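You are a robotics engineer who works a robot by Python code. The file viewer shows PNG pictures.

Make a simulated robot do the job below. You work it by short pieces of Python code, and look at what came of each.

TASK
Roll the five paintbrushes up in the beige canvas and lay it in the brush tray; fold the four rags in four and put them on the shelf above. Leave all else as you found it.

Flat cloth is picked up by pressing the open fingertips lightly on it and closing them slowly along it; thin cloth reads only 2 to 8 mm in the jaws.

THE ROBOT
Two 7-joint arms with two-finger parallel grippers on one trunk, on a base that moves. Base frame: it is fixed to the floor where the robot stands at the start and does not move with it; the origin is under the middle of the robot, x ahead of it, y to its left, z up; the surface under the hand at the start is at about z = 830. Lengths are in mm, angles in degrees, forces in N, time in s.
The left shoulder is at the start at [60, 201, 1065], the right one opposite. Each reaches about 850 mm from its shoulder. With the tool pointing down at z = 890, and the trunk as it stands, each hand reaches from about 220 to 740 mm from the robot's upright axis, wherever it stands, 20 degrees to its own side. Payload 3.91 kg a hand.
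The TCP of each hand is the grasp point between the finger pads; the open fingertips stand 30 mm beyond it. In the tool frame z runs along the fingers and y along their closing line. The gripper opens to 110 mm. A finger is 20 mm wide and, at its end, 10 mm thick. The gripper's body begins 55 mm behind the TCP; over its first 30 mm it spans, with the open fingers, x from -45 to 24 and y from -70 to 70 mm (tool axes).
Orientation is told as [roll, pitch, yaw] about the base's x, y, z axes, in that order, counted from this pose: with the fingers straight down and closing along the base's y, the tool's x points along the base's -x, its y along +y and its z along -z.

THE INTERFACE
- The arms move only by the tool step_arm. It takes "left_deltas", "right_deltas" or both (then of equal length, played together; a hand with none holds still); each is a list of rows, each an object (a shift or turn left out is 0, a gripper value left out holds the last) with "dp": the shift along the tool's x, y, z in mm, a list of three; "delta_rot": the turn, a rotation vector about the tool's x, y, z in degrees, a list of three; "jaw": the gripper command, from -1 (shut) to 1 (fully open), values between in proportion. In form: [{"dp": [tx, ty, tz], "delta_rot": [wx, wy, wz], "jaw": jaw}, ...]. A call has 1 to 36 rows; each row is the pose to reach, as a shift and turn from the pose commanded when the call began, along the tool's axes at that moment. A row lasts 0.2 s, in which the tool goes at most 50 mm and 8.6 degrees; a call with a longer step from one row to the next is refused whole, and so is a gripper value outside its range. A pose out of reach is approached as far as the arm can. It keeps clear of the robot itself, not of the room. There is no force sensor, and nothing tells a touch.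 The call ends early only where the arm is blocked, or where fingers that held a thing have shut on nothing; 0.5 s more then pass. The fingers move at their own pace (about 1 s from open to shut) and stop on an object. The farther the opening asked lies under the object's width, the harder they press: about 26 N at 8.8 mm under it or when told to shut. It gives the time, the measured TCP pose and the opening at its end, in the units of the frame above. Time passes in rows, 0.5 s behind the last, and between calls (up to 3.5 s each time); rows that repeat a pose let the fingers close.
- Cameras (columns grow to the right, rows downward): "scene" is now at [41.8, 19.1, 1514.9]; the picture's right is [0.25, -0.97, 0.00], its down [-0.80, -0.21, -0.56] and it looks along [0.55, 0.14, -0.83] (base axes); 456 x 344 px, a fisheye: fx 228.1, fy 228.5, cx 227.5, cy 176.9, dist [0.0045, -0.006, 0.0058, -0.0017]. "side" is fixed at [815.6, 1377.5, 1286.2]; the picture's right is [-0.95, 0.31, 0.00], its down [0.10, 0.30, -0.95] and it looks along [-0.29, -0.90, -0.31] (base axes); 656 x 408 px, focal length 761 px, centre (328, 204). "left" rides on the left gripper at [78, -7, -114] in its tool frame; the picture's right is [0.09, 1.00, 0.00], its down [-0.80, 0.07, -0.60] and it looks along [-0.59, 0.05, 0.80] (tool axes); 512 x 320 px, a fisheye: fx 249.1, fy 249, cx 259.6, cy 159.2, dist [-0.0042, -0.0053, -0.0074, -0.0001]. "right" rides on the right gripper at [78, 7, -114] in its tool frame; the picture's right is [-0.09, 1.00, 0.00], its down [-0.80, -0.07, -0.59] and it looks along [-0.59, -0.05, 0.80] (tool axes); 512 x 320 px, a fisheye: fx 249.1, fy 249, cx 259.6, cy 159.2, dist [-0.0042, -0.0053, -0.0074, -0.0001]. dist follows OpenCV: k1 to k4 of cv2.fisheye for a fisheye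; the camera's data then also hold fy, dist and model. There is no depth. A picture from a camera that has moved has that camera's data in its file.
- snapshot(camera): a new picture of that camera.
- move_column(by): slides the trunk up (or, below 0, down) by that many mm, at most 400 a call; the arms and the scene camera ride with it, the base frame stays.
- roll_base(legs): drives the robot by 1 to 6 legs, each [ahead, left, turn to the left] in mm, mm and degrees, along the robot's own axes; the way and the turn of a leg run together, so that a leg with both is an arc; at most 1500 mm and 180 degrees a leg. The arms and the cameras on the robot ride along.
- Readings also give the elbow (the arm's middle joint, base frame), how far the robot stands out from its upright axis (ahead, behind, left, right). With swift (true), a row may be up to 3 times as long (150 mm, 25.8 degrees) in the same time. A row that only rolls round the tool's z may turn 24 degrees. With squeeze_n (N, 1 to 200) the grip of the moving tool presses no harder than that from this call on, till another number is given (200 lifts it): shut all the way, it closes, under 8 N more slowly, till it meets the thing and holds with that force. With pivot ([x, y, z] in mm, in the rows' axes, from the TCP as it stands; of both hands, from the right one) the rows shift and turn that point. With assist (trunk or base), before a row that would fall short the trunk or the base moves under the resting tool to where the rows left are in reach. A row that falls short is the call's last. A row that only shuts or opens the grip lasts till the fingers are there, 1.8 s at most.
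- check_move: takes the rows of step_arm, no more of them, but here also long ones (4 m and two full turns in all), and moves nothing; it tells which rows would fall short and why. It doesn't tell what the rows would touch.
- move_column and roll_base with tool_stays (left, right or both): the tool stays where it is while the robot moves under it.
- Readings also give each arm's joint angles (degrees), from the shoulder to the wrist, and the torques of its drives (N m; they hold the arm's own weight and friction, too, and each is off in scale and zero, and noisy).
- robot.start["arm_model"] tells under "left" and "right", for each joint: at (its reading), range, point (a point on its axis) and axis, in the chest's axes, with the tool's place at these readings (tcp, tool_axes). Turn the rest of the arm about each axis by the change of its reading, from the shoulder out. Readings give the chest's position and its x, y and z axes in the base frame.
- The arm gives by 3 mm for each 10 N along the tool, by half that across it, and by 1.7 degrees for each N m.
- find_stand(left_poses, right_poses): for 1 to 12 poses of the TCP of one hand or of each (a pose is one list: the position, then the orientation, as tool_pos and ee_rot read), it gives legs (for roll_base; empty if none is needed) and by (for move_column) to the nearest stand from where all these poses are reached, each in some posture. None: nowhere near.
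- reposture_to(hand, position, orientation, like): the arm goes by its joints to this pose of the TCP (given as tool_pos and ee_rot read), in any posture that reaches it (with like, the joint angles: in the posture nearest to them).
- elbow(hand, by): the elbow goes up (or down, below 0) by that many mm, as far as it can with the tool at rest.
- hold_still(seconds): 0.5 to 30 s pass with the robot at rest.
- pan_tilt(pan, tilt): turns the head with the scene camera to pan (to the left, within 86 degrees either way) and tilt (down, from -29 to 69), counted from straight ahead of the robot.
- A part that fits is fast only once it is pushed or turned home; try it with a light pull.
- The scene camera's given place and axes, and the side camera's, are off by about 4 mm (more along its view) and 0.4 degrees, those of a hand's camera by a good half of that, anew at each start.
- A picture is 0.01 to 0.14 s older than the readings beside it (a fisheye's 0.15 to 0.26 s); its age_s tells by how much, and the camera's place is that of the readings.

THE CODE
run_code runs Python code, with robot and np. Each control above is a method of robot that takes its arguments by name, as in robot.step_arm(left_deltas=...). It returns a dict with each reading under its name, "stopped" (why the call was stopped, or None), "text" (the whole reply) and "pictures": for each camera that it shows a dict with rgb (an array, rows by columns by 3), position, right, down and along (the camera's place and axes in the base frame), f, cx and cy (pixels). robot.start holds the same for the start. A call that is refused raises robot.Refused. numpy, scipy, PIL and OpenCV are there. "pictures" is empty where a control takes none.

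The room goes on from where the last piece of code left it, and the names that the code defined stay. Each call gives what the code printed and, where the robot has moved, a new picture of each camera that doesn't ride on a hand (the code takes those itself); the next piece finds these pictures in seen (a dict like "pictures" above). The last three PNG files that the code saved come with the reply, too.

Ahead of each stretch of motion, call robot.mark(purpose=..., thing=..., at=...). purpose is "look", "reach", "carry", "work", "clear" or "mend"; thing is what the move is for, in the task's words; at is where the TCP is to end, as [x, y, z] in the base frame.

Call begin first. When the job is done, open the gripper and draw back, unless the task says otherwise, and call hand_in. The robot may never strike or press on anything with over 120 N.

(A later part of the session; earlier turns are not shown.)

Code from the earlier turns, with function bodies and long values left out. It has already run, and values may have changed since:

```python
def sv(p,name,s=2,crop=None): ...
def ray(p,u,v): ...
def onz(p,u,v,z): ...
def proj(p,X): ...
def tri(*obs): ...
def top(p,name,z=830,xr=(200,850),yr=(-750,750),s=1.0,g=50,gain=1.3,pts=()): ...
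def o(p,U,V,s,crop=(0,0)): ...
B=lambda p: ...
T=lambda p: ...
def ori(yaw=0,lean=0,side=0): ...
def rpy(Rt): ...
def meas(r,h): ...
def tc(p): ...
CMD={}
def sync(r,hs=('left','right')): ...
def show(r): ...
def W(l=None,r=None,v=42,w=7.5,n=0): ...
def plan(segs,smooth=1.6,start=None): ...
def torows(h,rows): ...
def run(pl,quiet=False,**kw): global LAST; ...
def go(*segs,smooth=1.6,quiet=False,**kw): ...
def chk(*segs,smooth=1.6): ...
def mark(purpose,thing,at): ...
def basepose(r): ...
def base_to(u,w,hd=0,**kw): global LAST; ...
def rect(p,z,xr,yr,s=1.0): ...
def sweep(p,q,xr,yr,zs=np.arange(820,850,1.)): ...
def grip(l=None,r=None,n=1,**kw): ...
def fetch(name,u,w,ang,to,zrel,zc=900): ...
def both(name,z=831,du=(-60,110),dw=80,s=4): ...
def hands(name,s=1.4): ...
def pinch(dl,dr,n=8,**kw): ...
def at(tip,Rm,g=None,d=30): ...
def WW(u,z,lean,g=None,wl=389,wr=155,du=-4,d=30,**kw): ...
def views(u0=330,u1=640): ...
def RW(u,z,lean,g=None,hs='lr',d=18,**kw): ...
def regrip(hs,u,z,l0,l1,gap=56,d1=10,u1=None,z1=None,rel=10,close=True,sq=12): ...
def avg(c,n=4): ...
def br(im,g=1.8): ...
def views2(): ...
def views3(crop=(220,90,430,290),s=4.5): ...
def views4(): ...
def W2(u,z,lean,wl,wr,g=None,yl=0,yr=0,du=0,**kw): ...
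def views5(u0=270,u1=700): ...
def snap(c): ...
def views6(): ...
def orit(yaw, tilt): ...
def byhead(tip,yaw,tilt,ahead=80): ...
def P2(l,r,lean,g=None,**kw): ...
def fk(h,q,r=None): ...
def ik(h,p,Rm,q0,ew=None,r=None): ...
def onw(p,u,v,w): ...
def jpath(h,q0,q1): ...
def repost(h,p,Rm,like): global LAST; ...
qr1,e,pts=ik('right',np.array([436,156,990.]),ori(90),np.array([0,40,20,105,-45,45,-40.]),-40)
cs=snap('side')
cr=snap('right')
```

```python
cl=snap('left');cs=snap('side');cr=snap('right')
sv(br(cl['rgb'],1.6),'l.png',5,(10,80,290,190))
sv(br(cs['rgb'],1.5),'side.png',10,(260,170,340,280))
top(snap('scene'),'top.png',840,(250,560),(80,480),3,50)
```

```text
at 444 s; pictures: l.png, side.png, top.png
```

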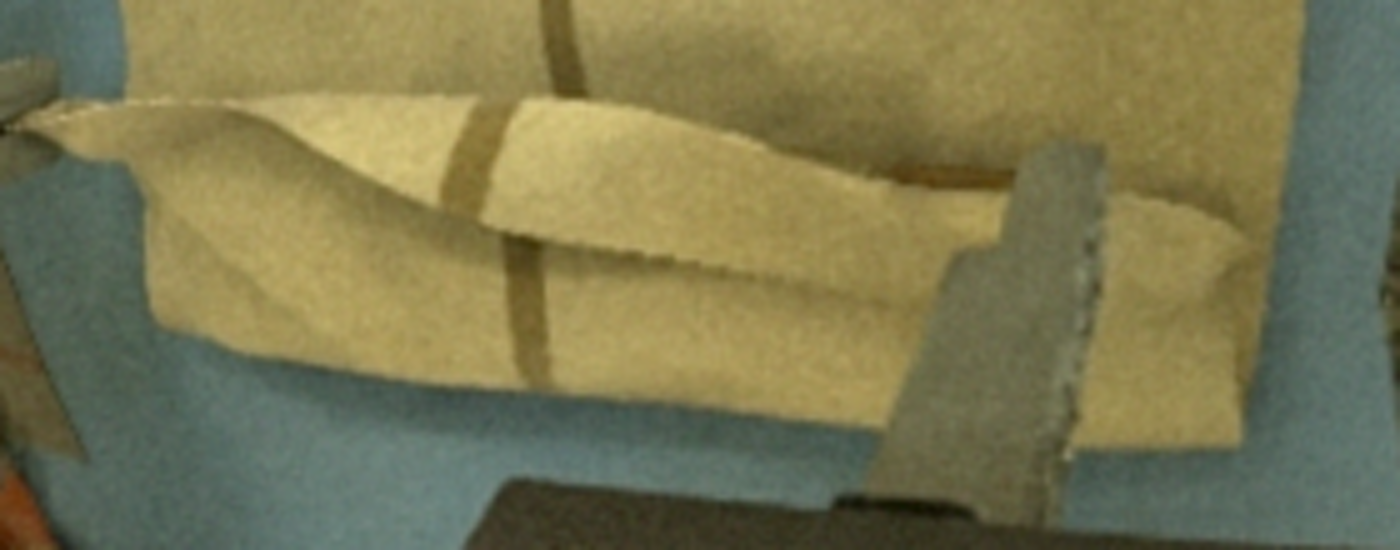

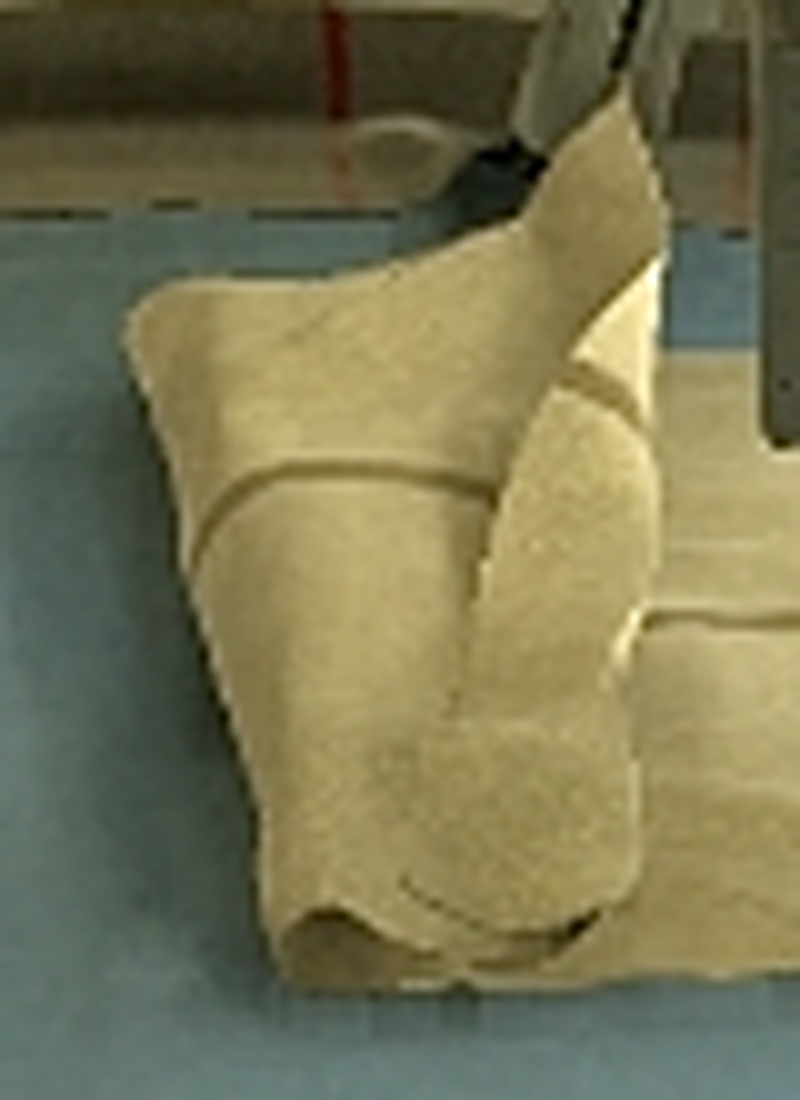

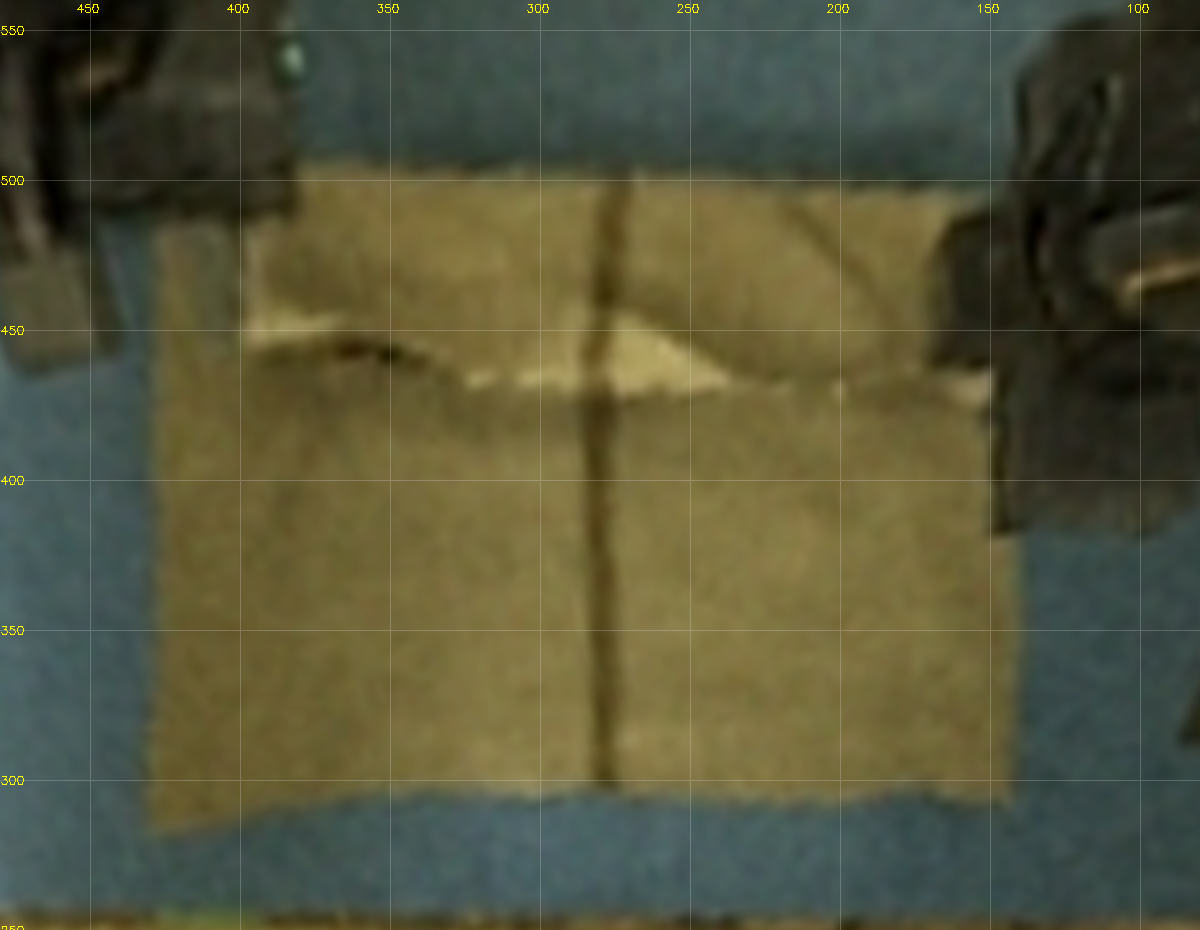

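```python
SC=(260,170);LC=(10,80)
print('edge@stripe',tri(o(cs,562,375,10,SC),o(cl,460,213,5,LC)))
print('fold@stripe',tri(o(cs,642,425,10,SC),o(cl,497,102,5,LC)))
def curve3(A_,B_):
    # A_: list of obs in cam 1; B_: polyline of obs in cam 2
    out=[]
    for a in A_:
        best=None
        for b0,b1 in zip(B_[:-1],B_[1:]):
            for s in np.linspace(0,1,11):
                X,e=tri(a,(b0[0],b0[1]+(b1[1]-b0[1])*s,b0[2]+(b1[2]-b0[2])*s));m=np.abs(e).sum()
                if best is None or m<best[0]:best=(m,X)
        out.append(best);print('  ',best[1],round(best[0],1))
eS=[o(cs,U,V,10,SC) for U,V in((660,250),(610,300),(562,375),(515,450),(495,520),(480,600),(465,690),(440,730))]
print('edge');curve3([o(cl,U,V,5,LC) for U,V in((260,118),(350,172),(460,213),(560,240),(680,263),(800,283),(900,305))],eS)
fS=[o(cs,U,V,10,SC) for U,V in((660,270),(650,420),(660,500),(650,580),(625,650),(612,680),(635,740))]
print('fold');curve3([o(cl,U,V,5,LC) for U,V in((350,95),(497,100),(620,105),(750,140),(880,180),(980,192))],fS)
for U,V in((200,560),(250,485),(320,467),(420,475),(495,492)):print(onw(*o(cs,U,V,10,SC),275).round(1))
```

```text
edge@stripe (array([430.1, 274.5, 878.3]), [[0.2, 0.2], [-0.2, 0.5]])
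fold@stripe (array([415.4, 279.5, 868.6]), [[1.4, 1.1], [-1.4, 3.0]])
edge
   [415.6 215.2 865. ] 0.0
   [420.5 251.6 879.9] 0.0
   [432.3 271.3 873.7] 0.0
   [442.2 287.6 865.6] 0.0
   [449.1 310.5 861.1] 0.4
   [455.5 332.6 855.2] 0.4
   [459.7 352.1 854.9] 0.4
fold
   [409.8 246.3 868.2] 0.6
   [414.9 277.1 862. ] 0.0
   [419.6 299.6 854.5] 0.4
   [427.8 324.2 851.2] 0.0
   [435.3 348.9 851.1] 0.5
   [436.4 367.9 851.3] 0.0
[492.3 275.  850.1]
[483.6 275.  862.8]
[471.7 275.  865.2]
[454.8 275.  862.7]
[442.1 275.  858.8]
at 444 s; pictures: none, as the robot has not moved
```

```python
mark('mend','beige canvas',[418,268,892])
segs=[W(l=([422,290,930],ori(-80),46),v=30),W(l=([421,268,915],ori(-90),46),v=14),W(l=([421,268,892],ori(-90),46),v=10),W(l=([417,268,891],ori(-90),12),n=4)]
chk(*segs)
go(*segs)
hands('hands.png')
sv(br(snap('side')['rgb'],1.5),'side.png',6,(235,130,385,280))
```

```text
21 rows: every row is in reach
t=448.9 stopped=None
 l p=[417.4 267.3 890.2] err=[ 0.4 -0.7 -0.8] aerr=0.4 gap=11.4 q=[-6, 56, 38, 101, -58, 60, -14] el=[ 350.  530. 1251.]
 r p=[396.3 146.3 904.7] err=[ 0.6  0.3 -0.1] aerr=0.4 gap=1.8 q=[2, 28, 19, 130, -73, 33, -12] el=[ 230.  -18. 1344.]
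at 449 s; pictures: scene, side, hands.png, side.png
```

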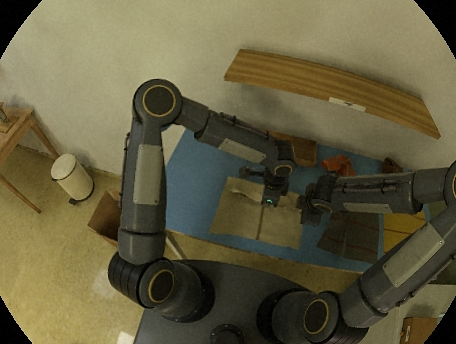

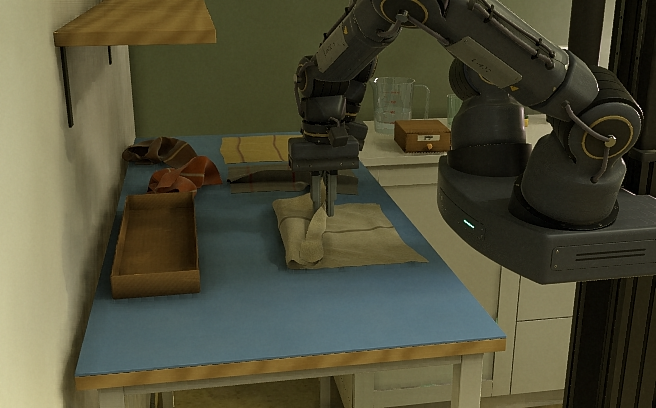

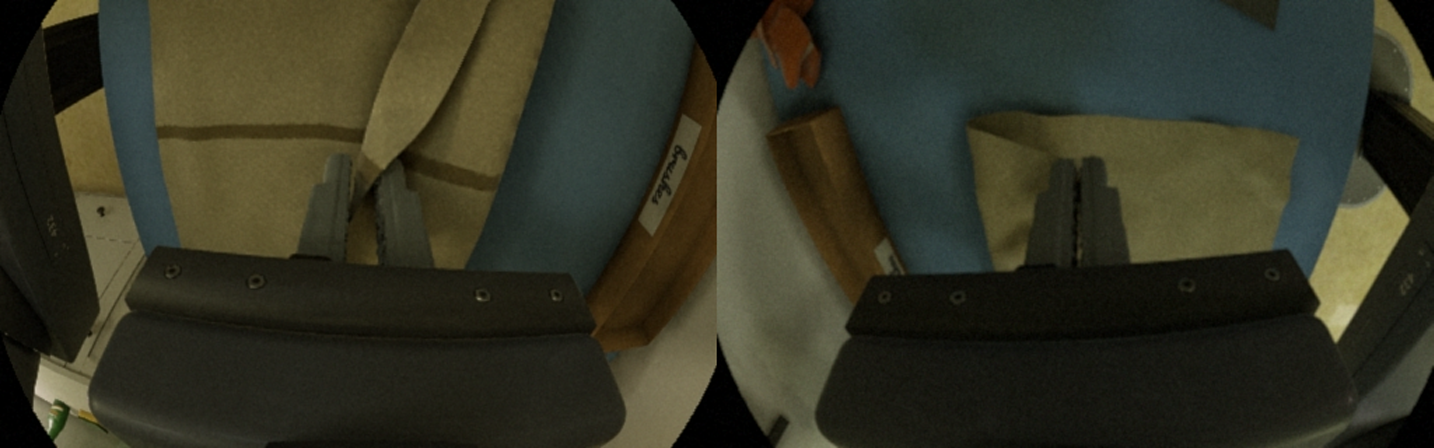

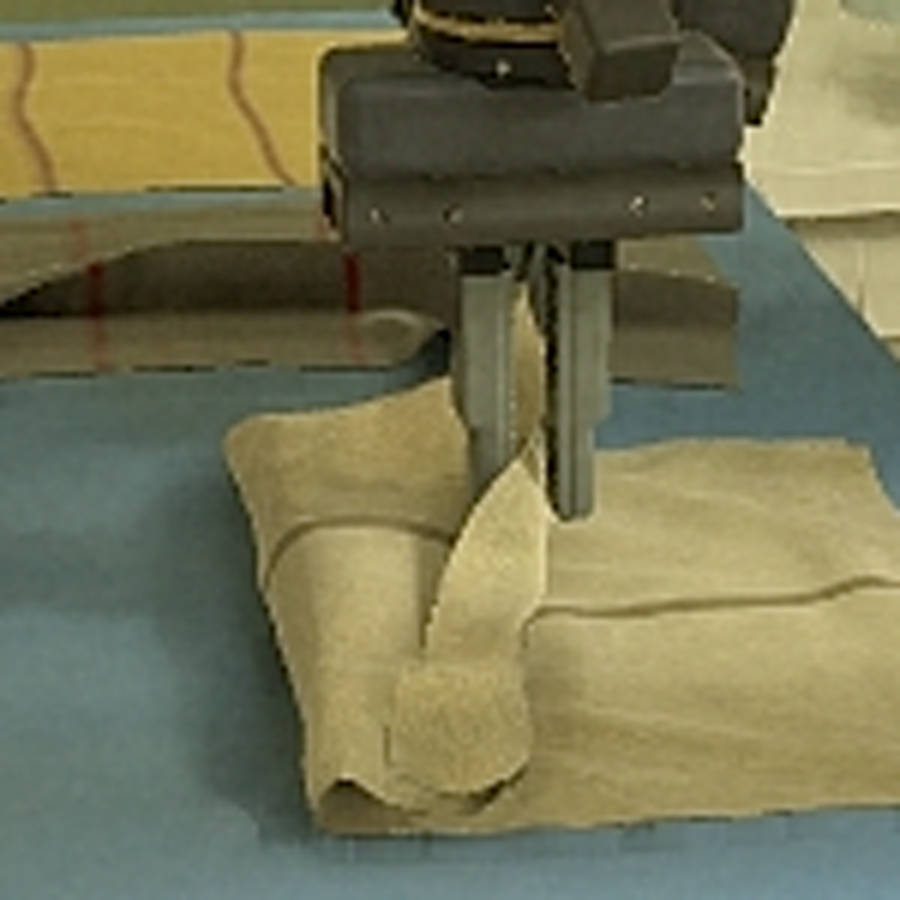

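```python
mark('mend','beige canvas',[430,340,888])
go(W(l=([421,300,889.5],ori(-90),12),v=9),W(l=([428,328,888.5],ori(-90),12),v=9),W(l=([431,345,888],ori(-90),12),v=9))
hands('hands.png')
sv(br(snap('side')['rgb'],1.5),'side.png',6,(235,130,385,280))
```

```text
t=451.7 stopped=None
 l p=[431.4 344.5 888. ] err=[ 0.4 -0.5 -0. ] aerr=0.3 gap=11.4 q=[5, 50, 38, 106, -59, 58, -22] el=[ 329.  588. 1259.]
 r p=[396.3 146.5 904.8] err=[ 0.6  0.5 -0. ] aerr=0.4 gap=1.8 q=[2, 28, 19, 130, -73, 33, -12] el=[ 230.  -19. 1344.]
at 452 s; pictures: scene, side, hands.png, side.png
```

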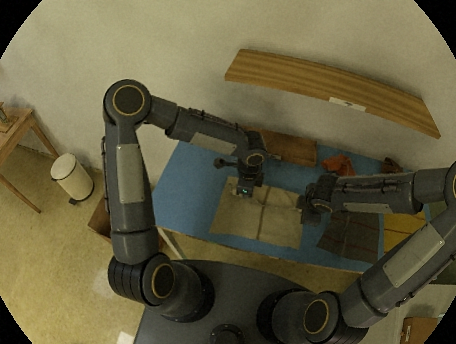

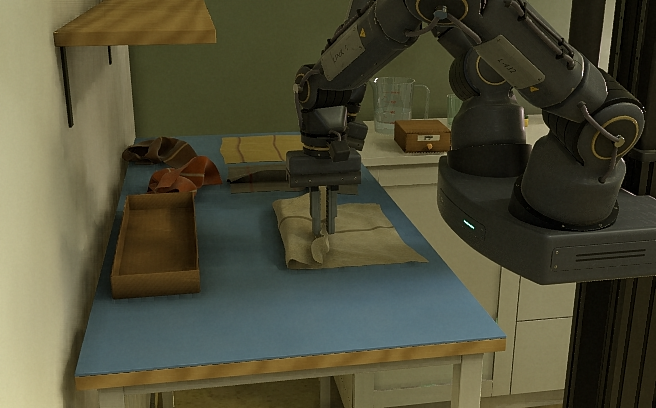

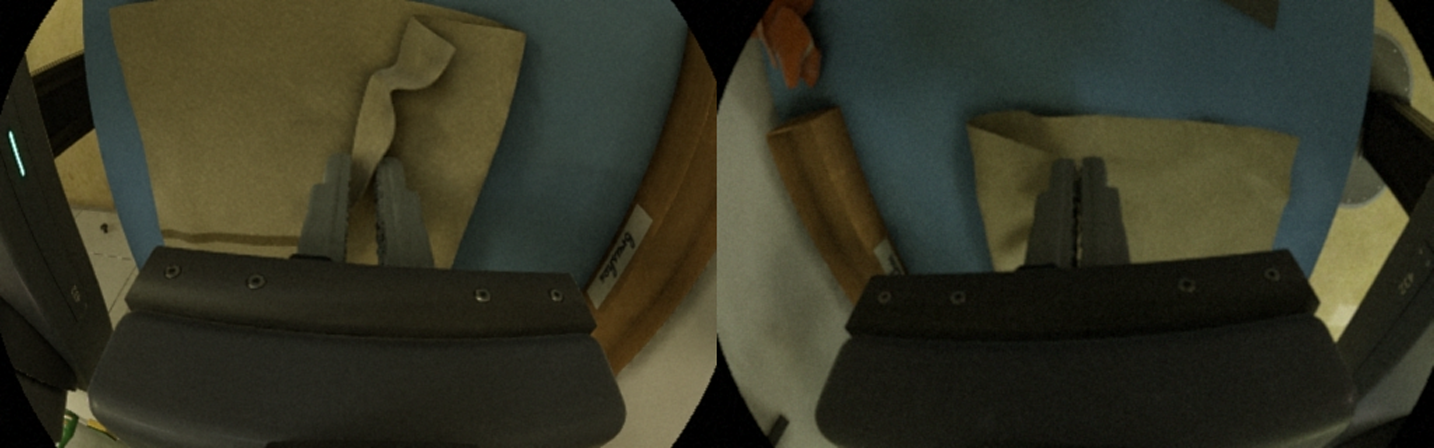

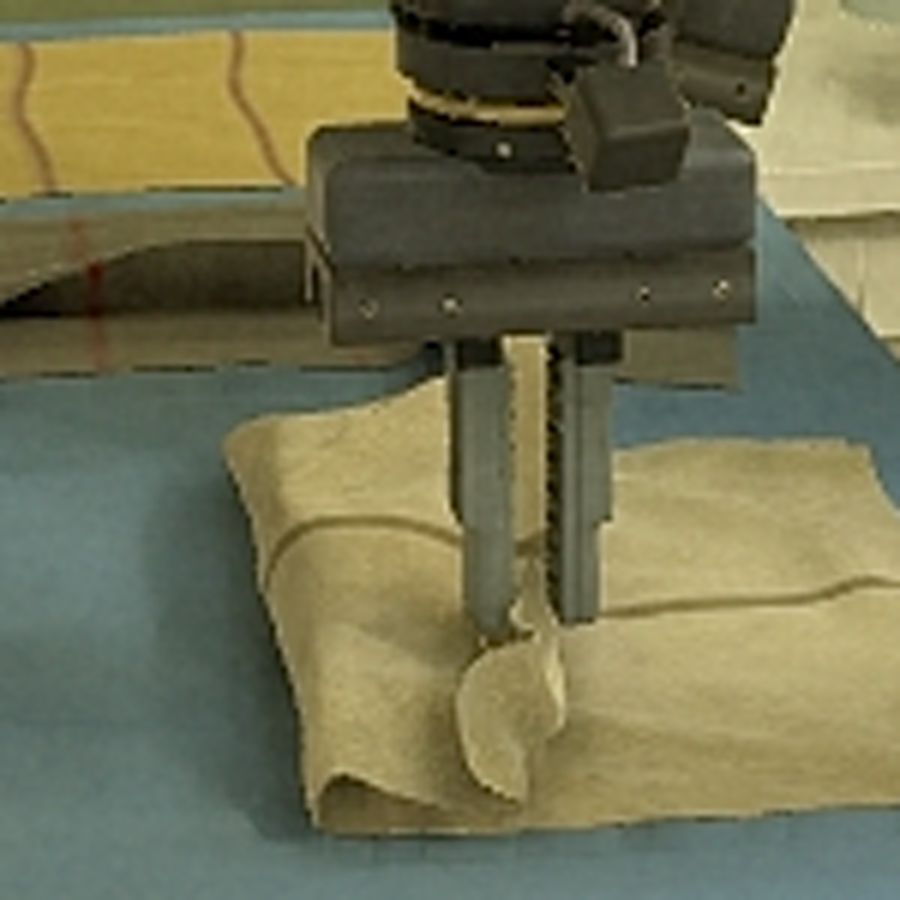

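```python
mark('mend','beige canvas',[405,398,872])
go(W(l=([424,368,884],ori(-90),12),v=8),W(l=([421,388,875],ori(-90),12),v=8),W(l=([420,400,872],ori(-90),12),v=8))
sv(br(snap('side')['rgb'],1.5),'side0.png',6,(235,130,385,280))
hands('hands.png')
```

```text
t=453.8 stopped=None
 l p=[420.4 400.3 871.7] err=[ 0.4  0.3 -0.3] aerr=0.4 gap=11.4 q=[13, 46, 35, 113, -61, 53, -26] el=[ 308.  623. 1265.]
 r p=[396.3 146.7 904.8] err=[ 0.5  0.7 -0. ] aerr=0.4 gap=1.8 q=[2, 28, 19, 130, -73, 33, -12] el=[ 230.  -19. 1344.]
at 455 s; pictures: scene, side, side0.png, hands.png
```

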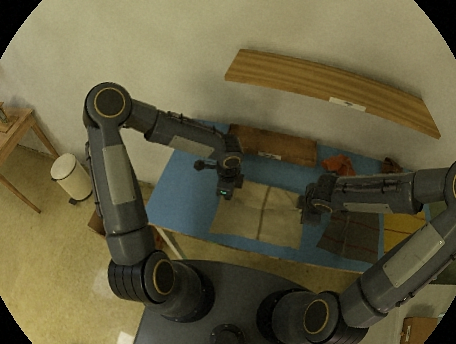

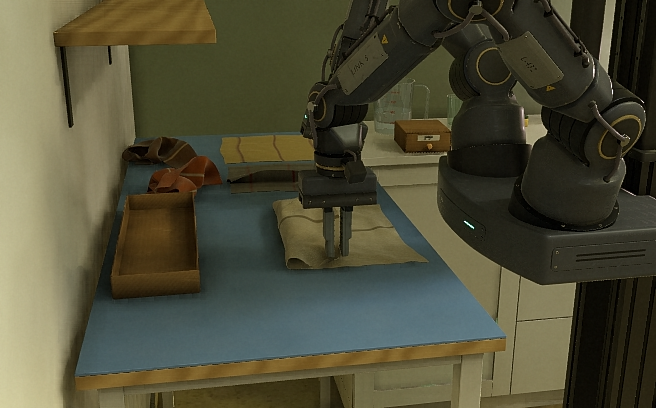

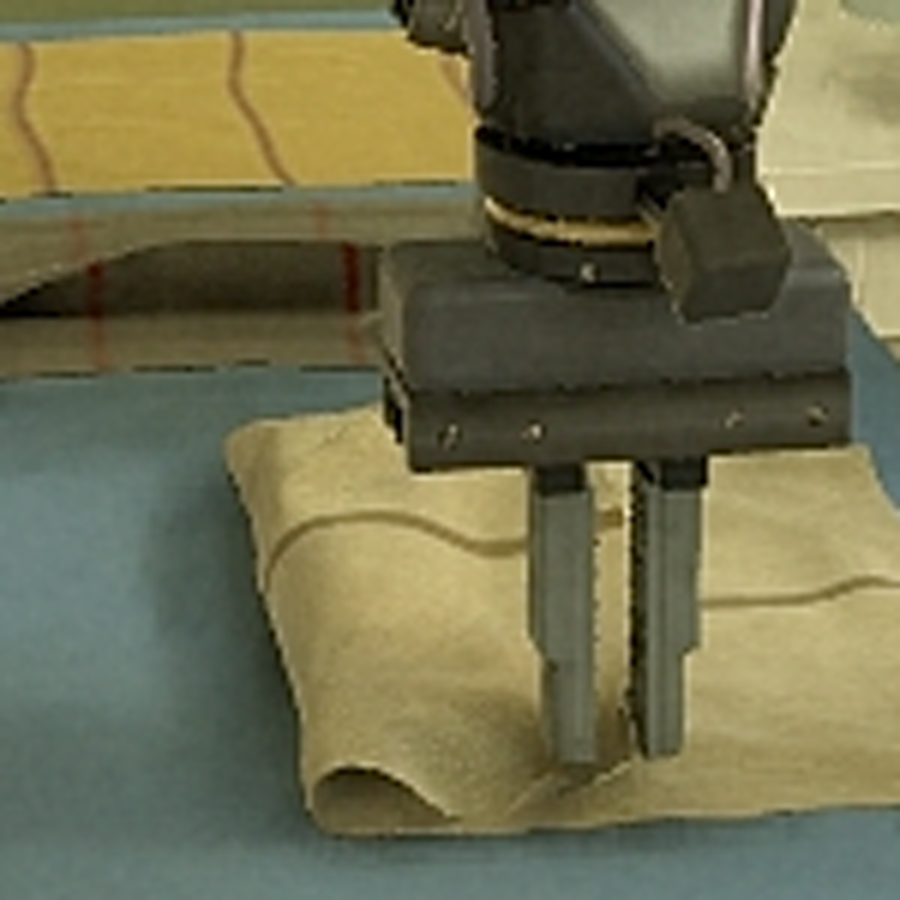

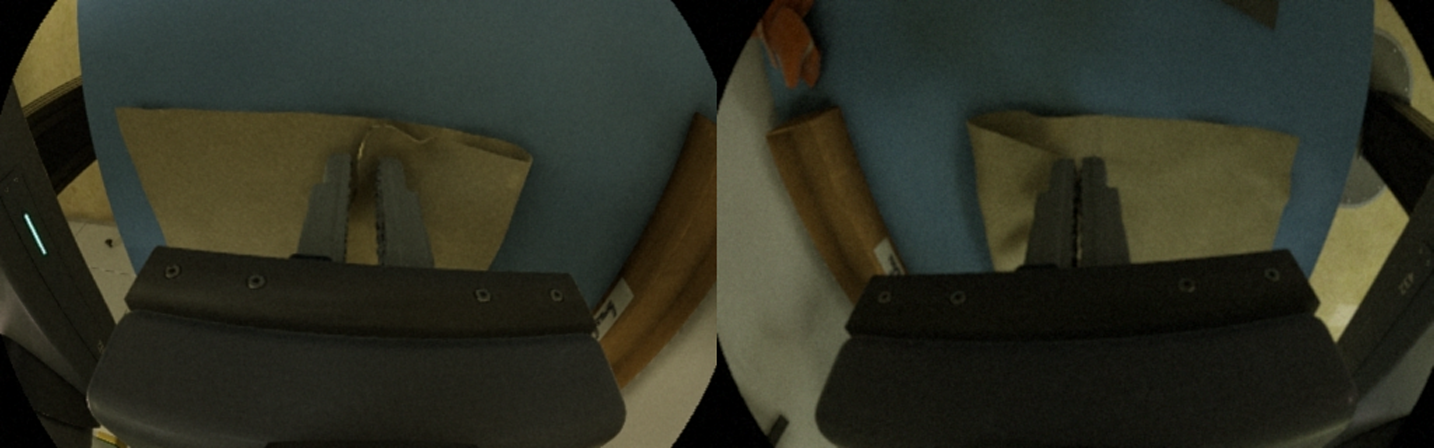

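```python
for h,w,yw,ew in(('left',400,-180,620),('right',164,180,-40)):
    q,e,pts=ik(h,np.array([290,w,860.]),ori(yw),np.array([10,40,30,130,-60,40,-100.]),ew);print(h,q.round(),e,pts[3].round())
mark('clear','beige canvas',[400,148,900])
go(W(r=at([403,146,852],ori(90,-14)),l=([418,400,872],ori(-90),12),v=9),W(r=at([398,146,851],ori(90,-14),24),l=([414,401,874],ori(-90),24),n=2),quiet=True)
segs=[W(r=at([392,146,885],ori(95,-8),28),l=([408,402,912],ori(-95),28),v=18),W(l=([300,400,900],ori(-178),36),r=([304,164,900],ori(178),36),v=24,w=8.2),W(l=([289,400,880],ori(-180),36),r=([294,164,880],ori(180),36),v=12)]
chk(*segs)
mark('reach','beige canvas',[294,164,880])
go(*segs)
hands('hands.png')
sv(br(snap('side')['rgb'],1.5),'side.png',4,(230,130,480,290))
both('both.png',831,(-40,90),70,4)
```

```text
left [ 11.  42.  37. 137. -74.  45. -90.] 0.0012410491709265727 [ 291.  620. 1286.]
right [ 11.  38.  33. 139. -72.  41. -93.] 0.0008755353530184084 [ 278.  -40. 1301.]
16 rows: every row is in reach
t=460.1 stopped=None
 l p=[289.7 399.7 879.3] err=[ 0.7 -0.3 -0.7] aerr=0.5 gap=35.1 q=[20, 44, 51, 137, -73, 55, -89] el=[ 288.  654. 1265.]
 r p=[294.2 164.8 879.2] err=[ 0.2  0.8 -0.8] aerr=0.2 gap=35.6 q=[15, 35, 38, 138, -66, 44, -98] el=[ 260.  -51. 1308.]
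at 460 s; pictures: scene, side, hands.png, side.png, both.png
```

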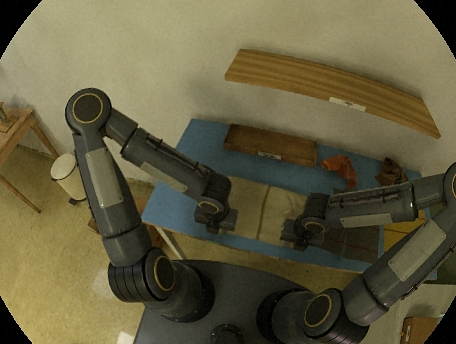

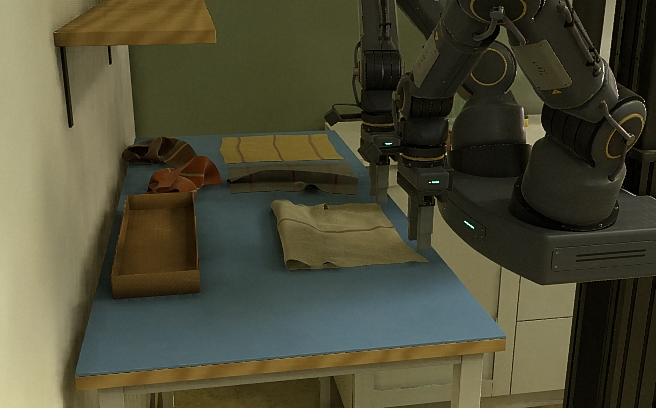

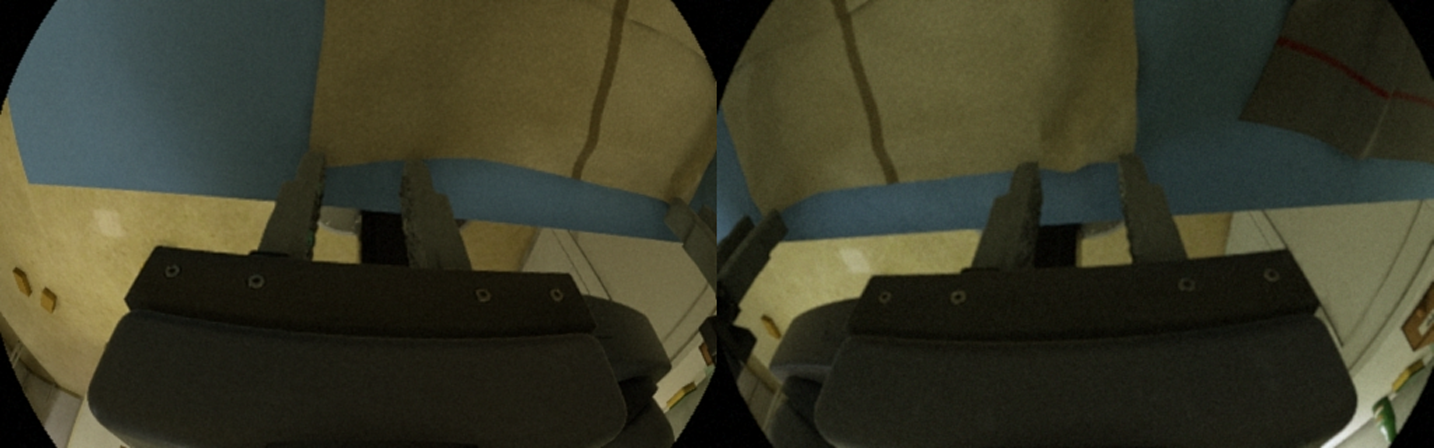

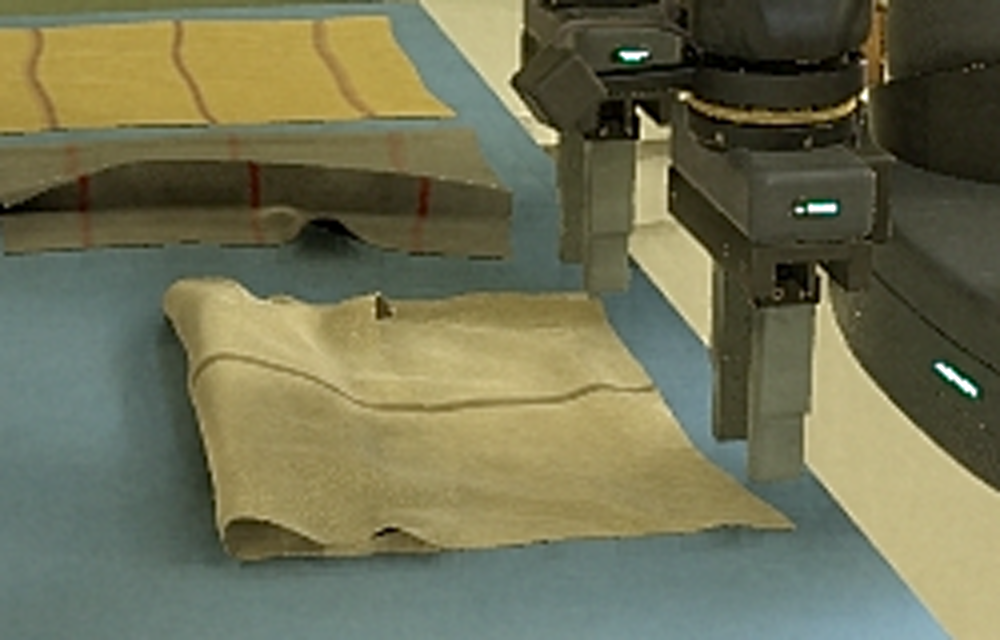

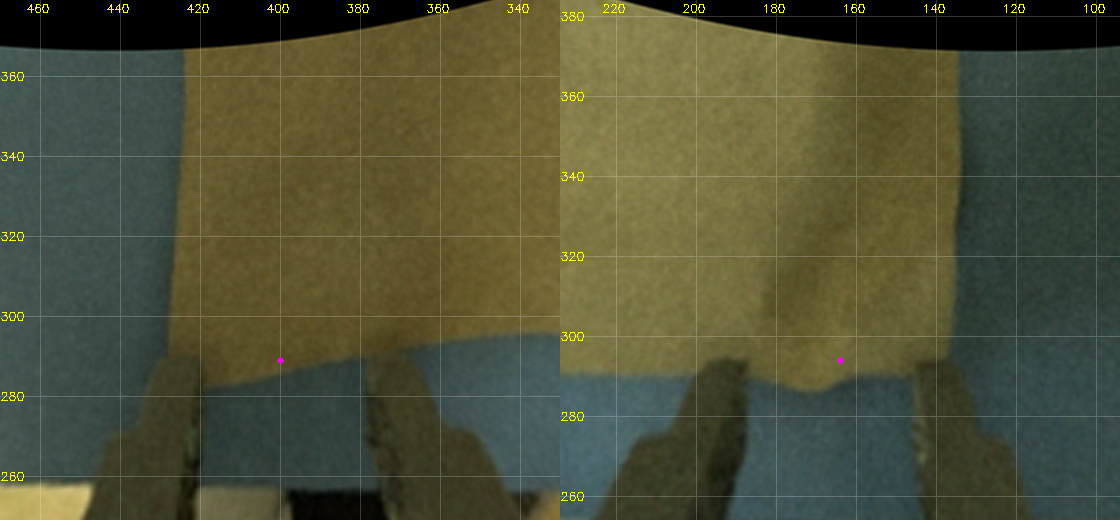

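```python
mark('reach','beige canvas',[294,179,859])
go(W(l=([290.5,401.5,859],ori(-180),36),r=([294,163,859],ori(180),36),v=8),quiet=True)
pinch([0,-16,0],[0,16,0])
mark('work','beige canvas',[372,177,978])
def Y2(l,r,yw,lean=0,g=None,**kw): return W(l=at(l,ori(-yw,lean),g),r=at(r,ori(yw,lean),g),**kw)
go(Y2([297,385,862],[300,179,862],172,v=14),Y2([330,386,915],[333,178,912],130,v=16,w=8),Y2([372,388,952],[374,176,948],90,v=16,w=8))
hands('hands.png')
sv(br(snap('side')['rgb'],1.5),'side.png',5,(230,110,450,290))
```

```text
t=464.2 stopped=None
 l p=[290.6 385.7 861.2] err=[0.1 0.2 2.2] aerr=0.6 gap=2.1 q=[17, 49, 48, 136, -78, 55, -84] el=[ 314.  638. 1247.]
 r p=[294.2 179.1 861.2] err=[0.2 0.1 2.2] aerr=0.5 gap=1.8 q=[10, 40, 35, 137, -73, 43, -90] el=[ 287.  -33. 1295.]
t=467.9 stopped=None
 l p=[372.  382.8 982.5] err=[ 0.  -5.2  0.5] aerr=0.9 gap=2.1 q=[13, 30, 48, 117, -44, 63, -30] el=[ 232.  630. 1327.]
 r p=[374.5 181.  979. ] err=[0.5 5.  1. ] aerr=1.1 gap=1.8 q=[4, 23, 32, 118, -36, 56, -40] el=[ 205.  -26. 1353.]
at 468 s; pictures: scene, side, hands.png, side.png
```

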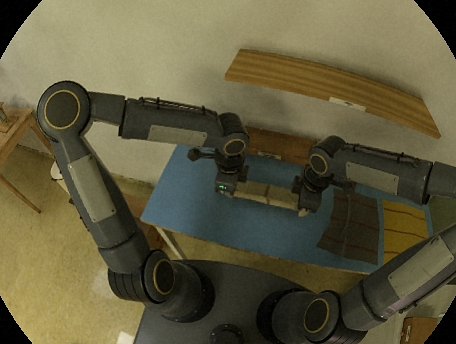

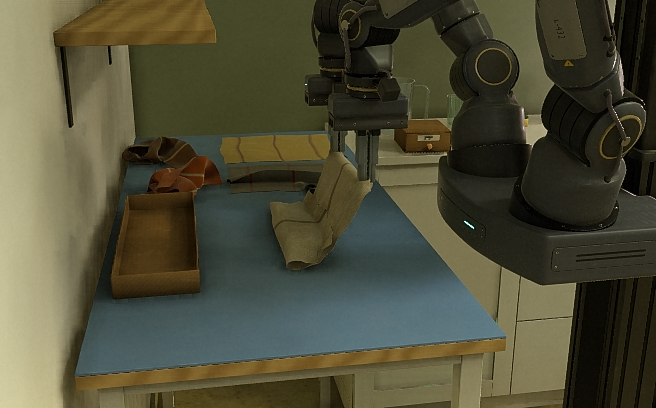

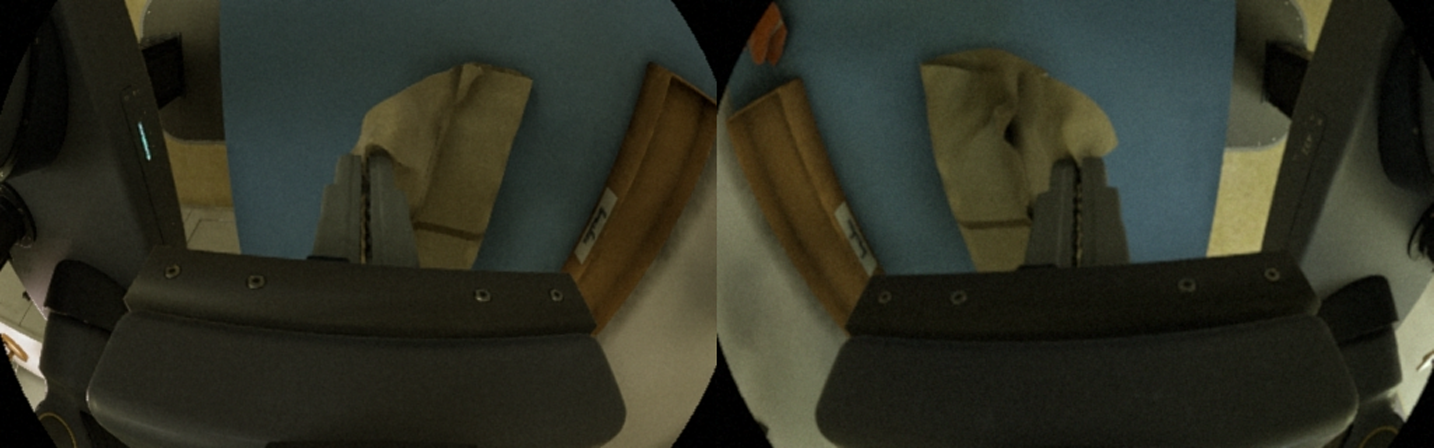

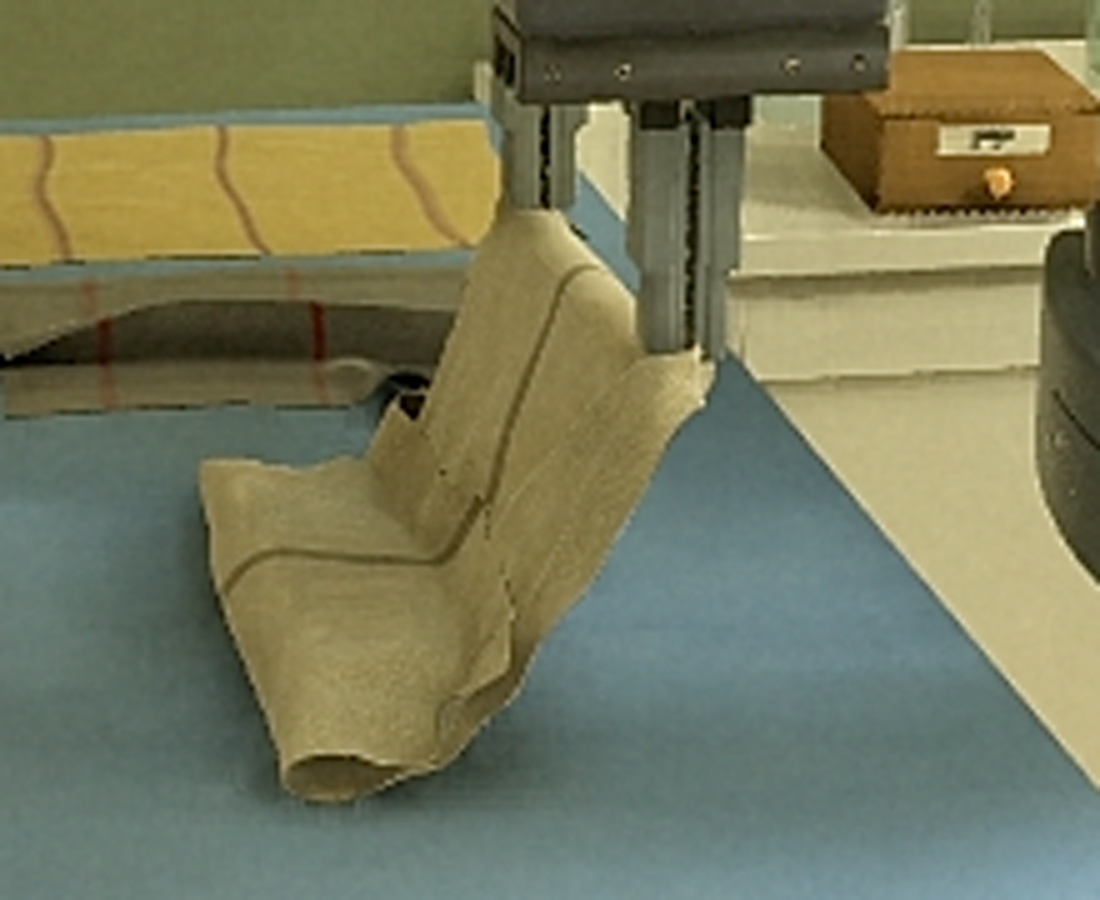

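```python
print({h:(CMD[h][0].round(1),CMD[h][2]) for h in CMD})
mark('work','beige canvas',[378,190,982])
go(Y2([377,374,955],[378,190,952],90,v=7))
hands('hands.png')
cs=snap('side');sv(br(cs['rgb'],1.5),'side.png',6,(240,120,410,285))
sv(br(snap('scene')['rgb'],1.4),'scene.png',8,(205,140,335,235))
```

```text
{'left': (array([372., 388., 982.]), 0.0), 'right': (array([374., 176., 978.]), 0.0)}
t=469.4 stopped=None
 l p=[376.7 373.2 984.4] err=[-0.3 -0.8 -0.6] aerr=0.3 gap=2.1 q=[10, 32, 48, 115, -45, 65, -28] el=[ 243.  621. 1325.]
 r p=[378.6 190.6 981.4] err=[ 0.6  0.6 -0.6] aerr=0.1 gap=1.8 q=[3, 25, 33, 116, -37, 59, -37] el=[ 216.  -23. 1349.]
at 469 s; pictures: scene, side, hands.png, side.png, scene.png
```

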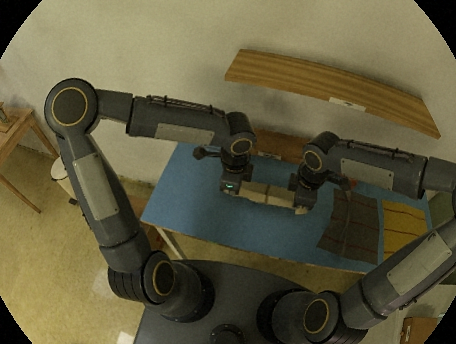

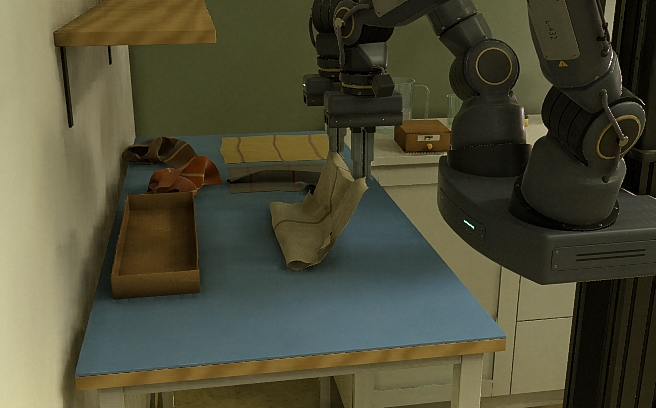

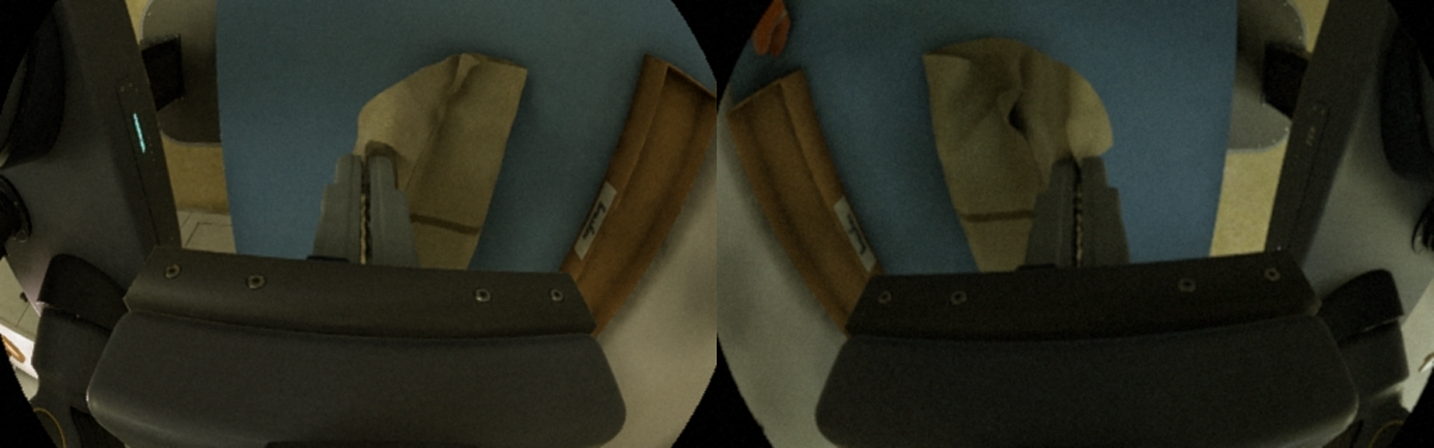

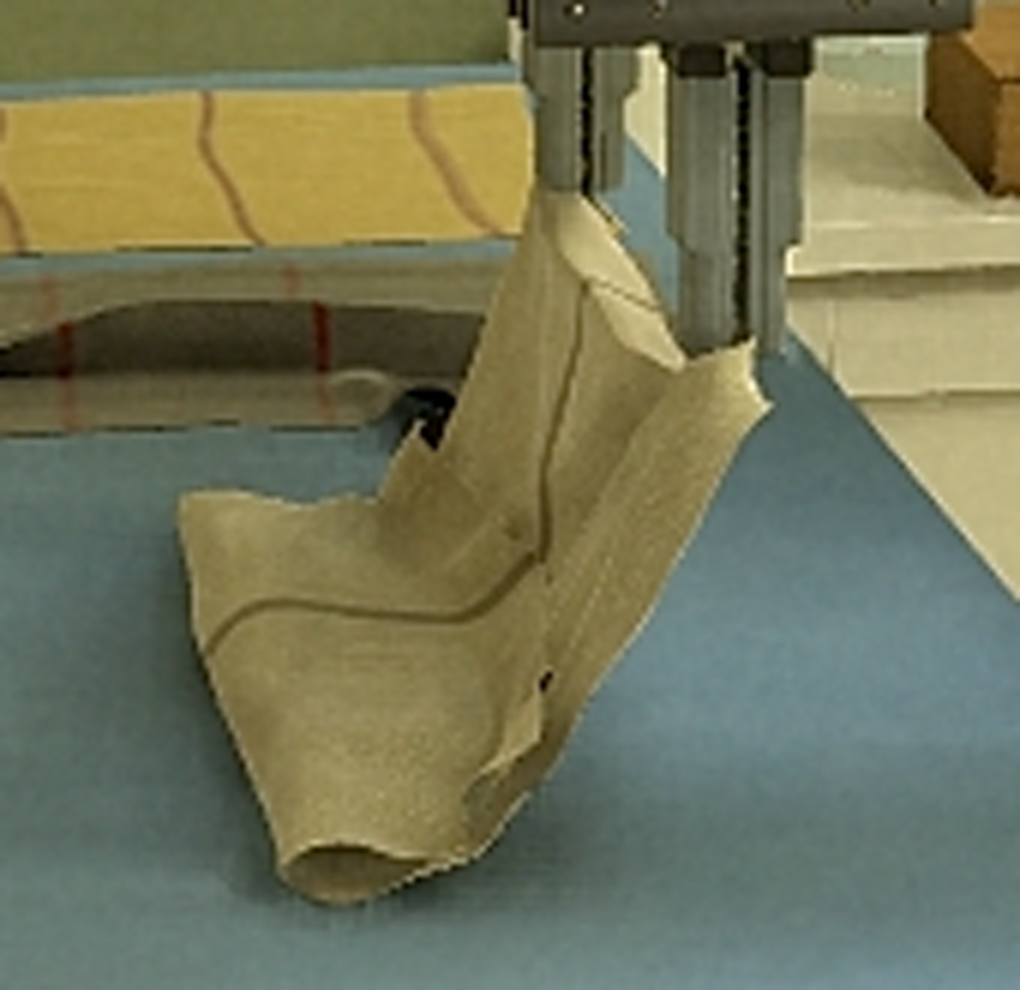

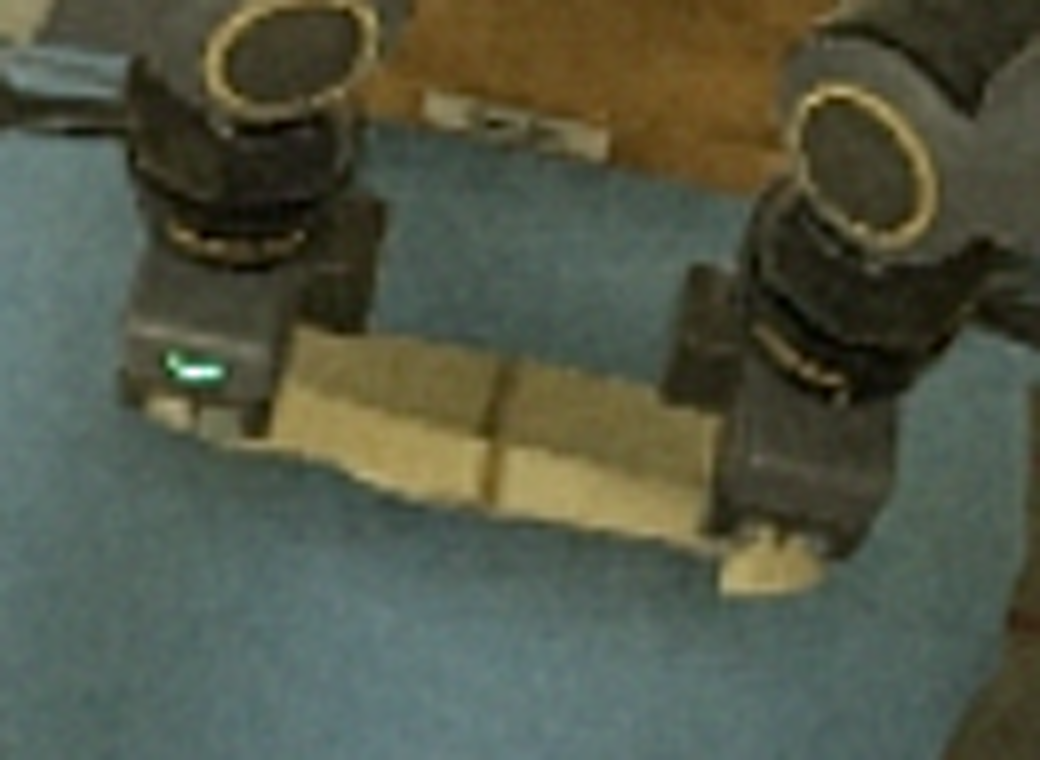

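```python
for h,w,yw,ew in(('left',384,-212,620),('right',179,212,-50)):
  for u,z,ln in((384,968,0),(520,860,10),(535,845,10)):
    p,Rm,_=at([u,w,z],ori(yw,ln));q,e,pts=ik(h,p,Rm,np.array([10,40,40,110,-50,60,-140.]),ew);print(h,u,q.round(),round(e,1),pts[3].round())
segs=[Y2([378,375,956],[379,189,954],135,w=16),Y2([381,381,962],[382,183,959],180,w=16),Y2([385,384,970],[386,179,966],212,w=12)]
chk(*segs)
```

```text
left 384 [  10.   28.   45.  113.  -41.   65. -155.] 0.0 [ 228.  620. 1335.]
left 520 [  16.   67.   53.   79.  -63.   84. -163.] 0.0 [ 368.  620. 1160.]
left 535 [  18.   73.   58.   75.  -69.   87. -163.] 0.0 [ 377.  619. 1126.]
right 384 [  14.   27.   46.  114.  -41.   65. -158.] 0.0 [ 219.  -50. 1336.]
right 520 [  18.   65.   51.   80.  -61.   82. -164.] 0.0 [ 363.  -50. 1168.]
right 535 [  20.   70.   56.   76.  -67.   85. -165.] 0.0 [ 372.  -50. 1137.]
10 rows: every row is in reach
at 469 s; pictures: scene, side
```

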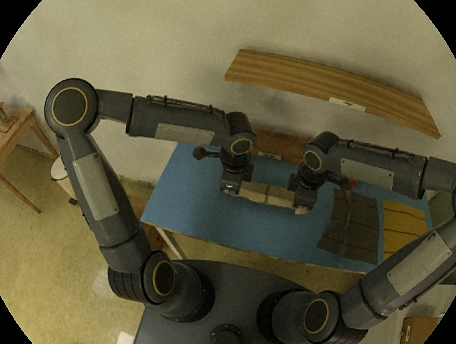

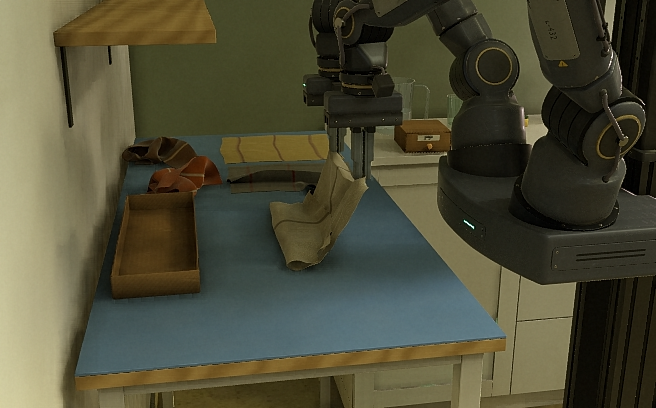

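```python
mark('work','beige canvas',[386,179,996])
go(Y2([378,375,956],[379,189,954],135,w=8.2),Y2([381,381,961],[382,183,958],180,w=8.2),Y2([385,384,968],[386,179,964],212,w=8))
hands('hands.png')
cs=snap('side');sv(br(cs['rgb'],1.5),'side.png',6,(240,120,410,285))
sv(br(snap('scene')['rgb'],1.4),'scene.png',8,(205,140,335,235))
```

```text
t=473.3 stopped=None
 l p=[385.5 383.3 997.6] err=[ 0.5 -0.7 -0.4] aerr=0.2 gap=2.1 q=[26, 44, 72, 113, -57, 80, -141] el=[ 282.  673. 1256.]
 r p=[386.8 179.6 994. ] err=[ 0.8  0.6 -0. ] aerr=0.2 gap=1.8 q=[22, 32, 58, 114, -47, 69, -152] el=[ 239.  -72. 1311.]
at 476 s; pictures: scene, side, hands.png, side.png, scene.png
```

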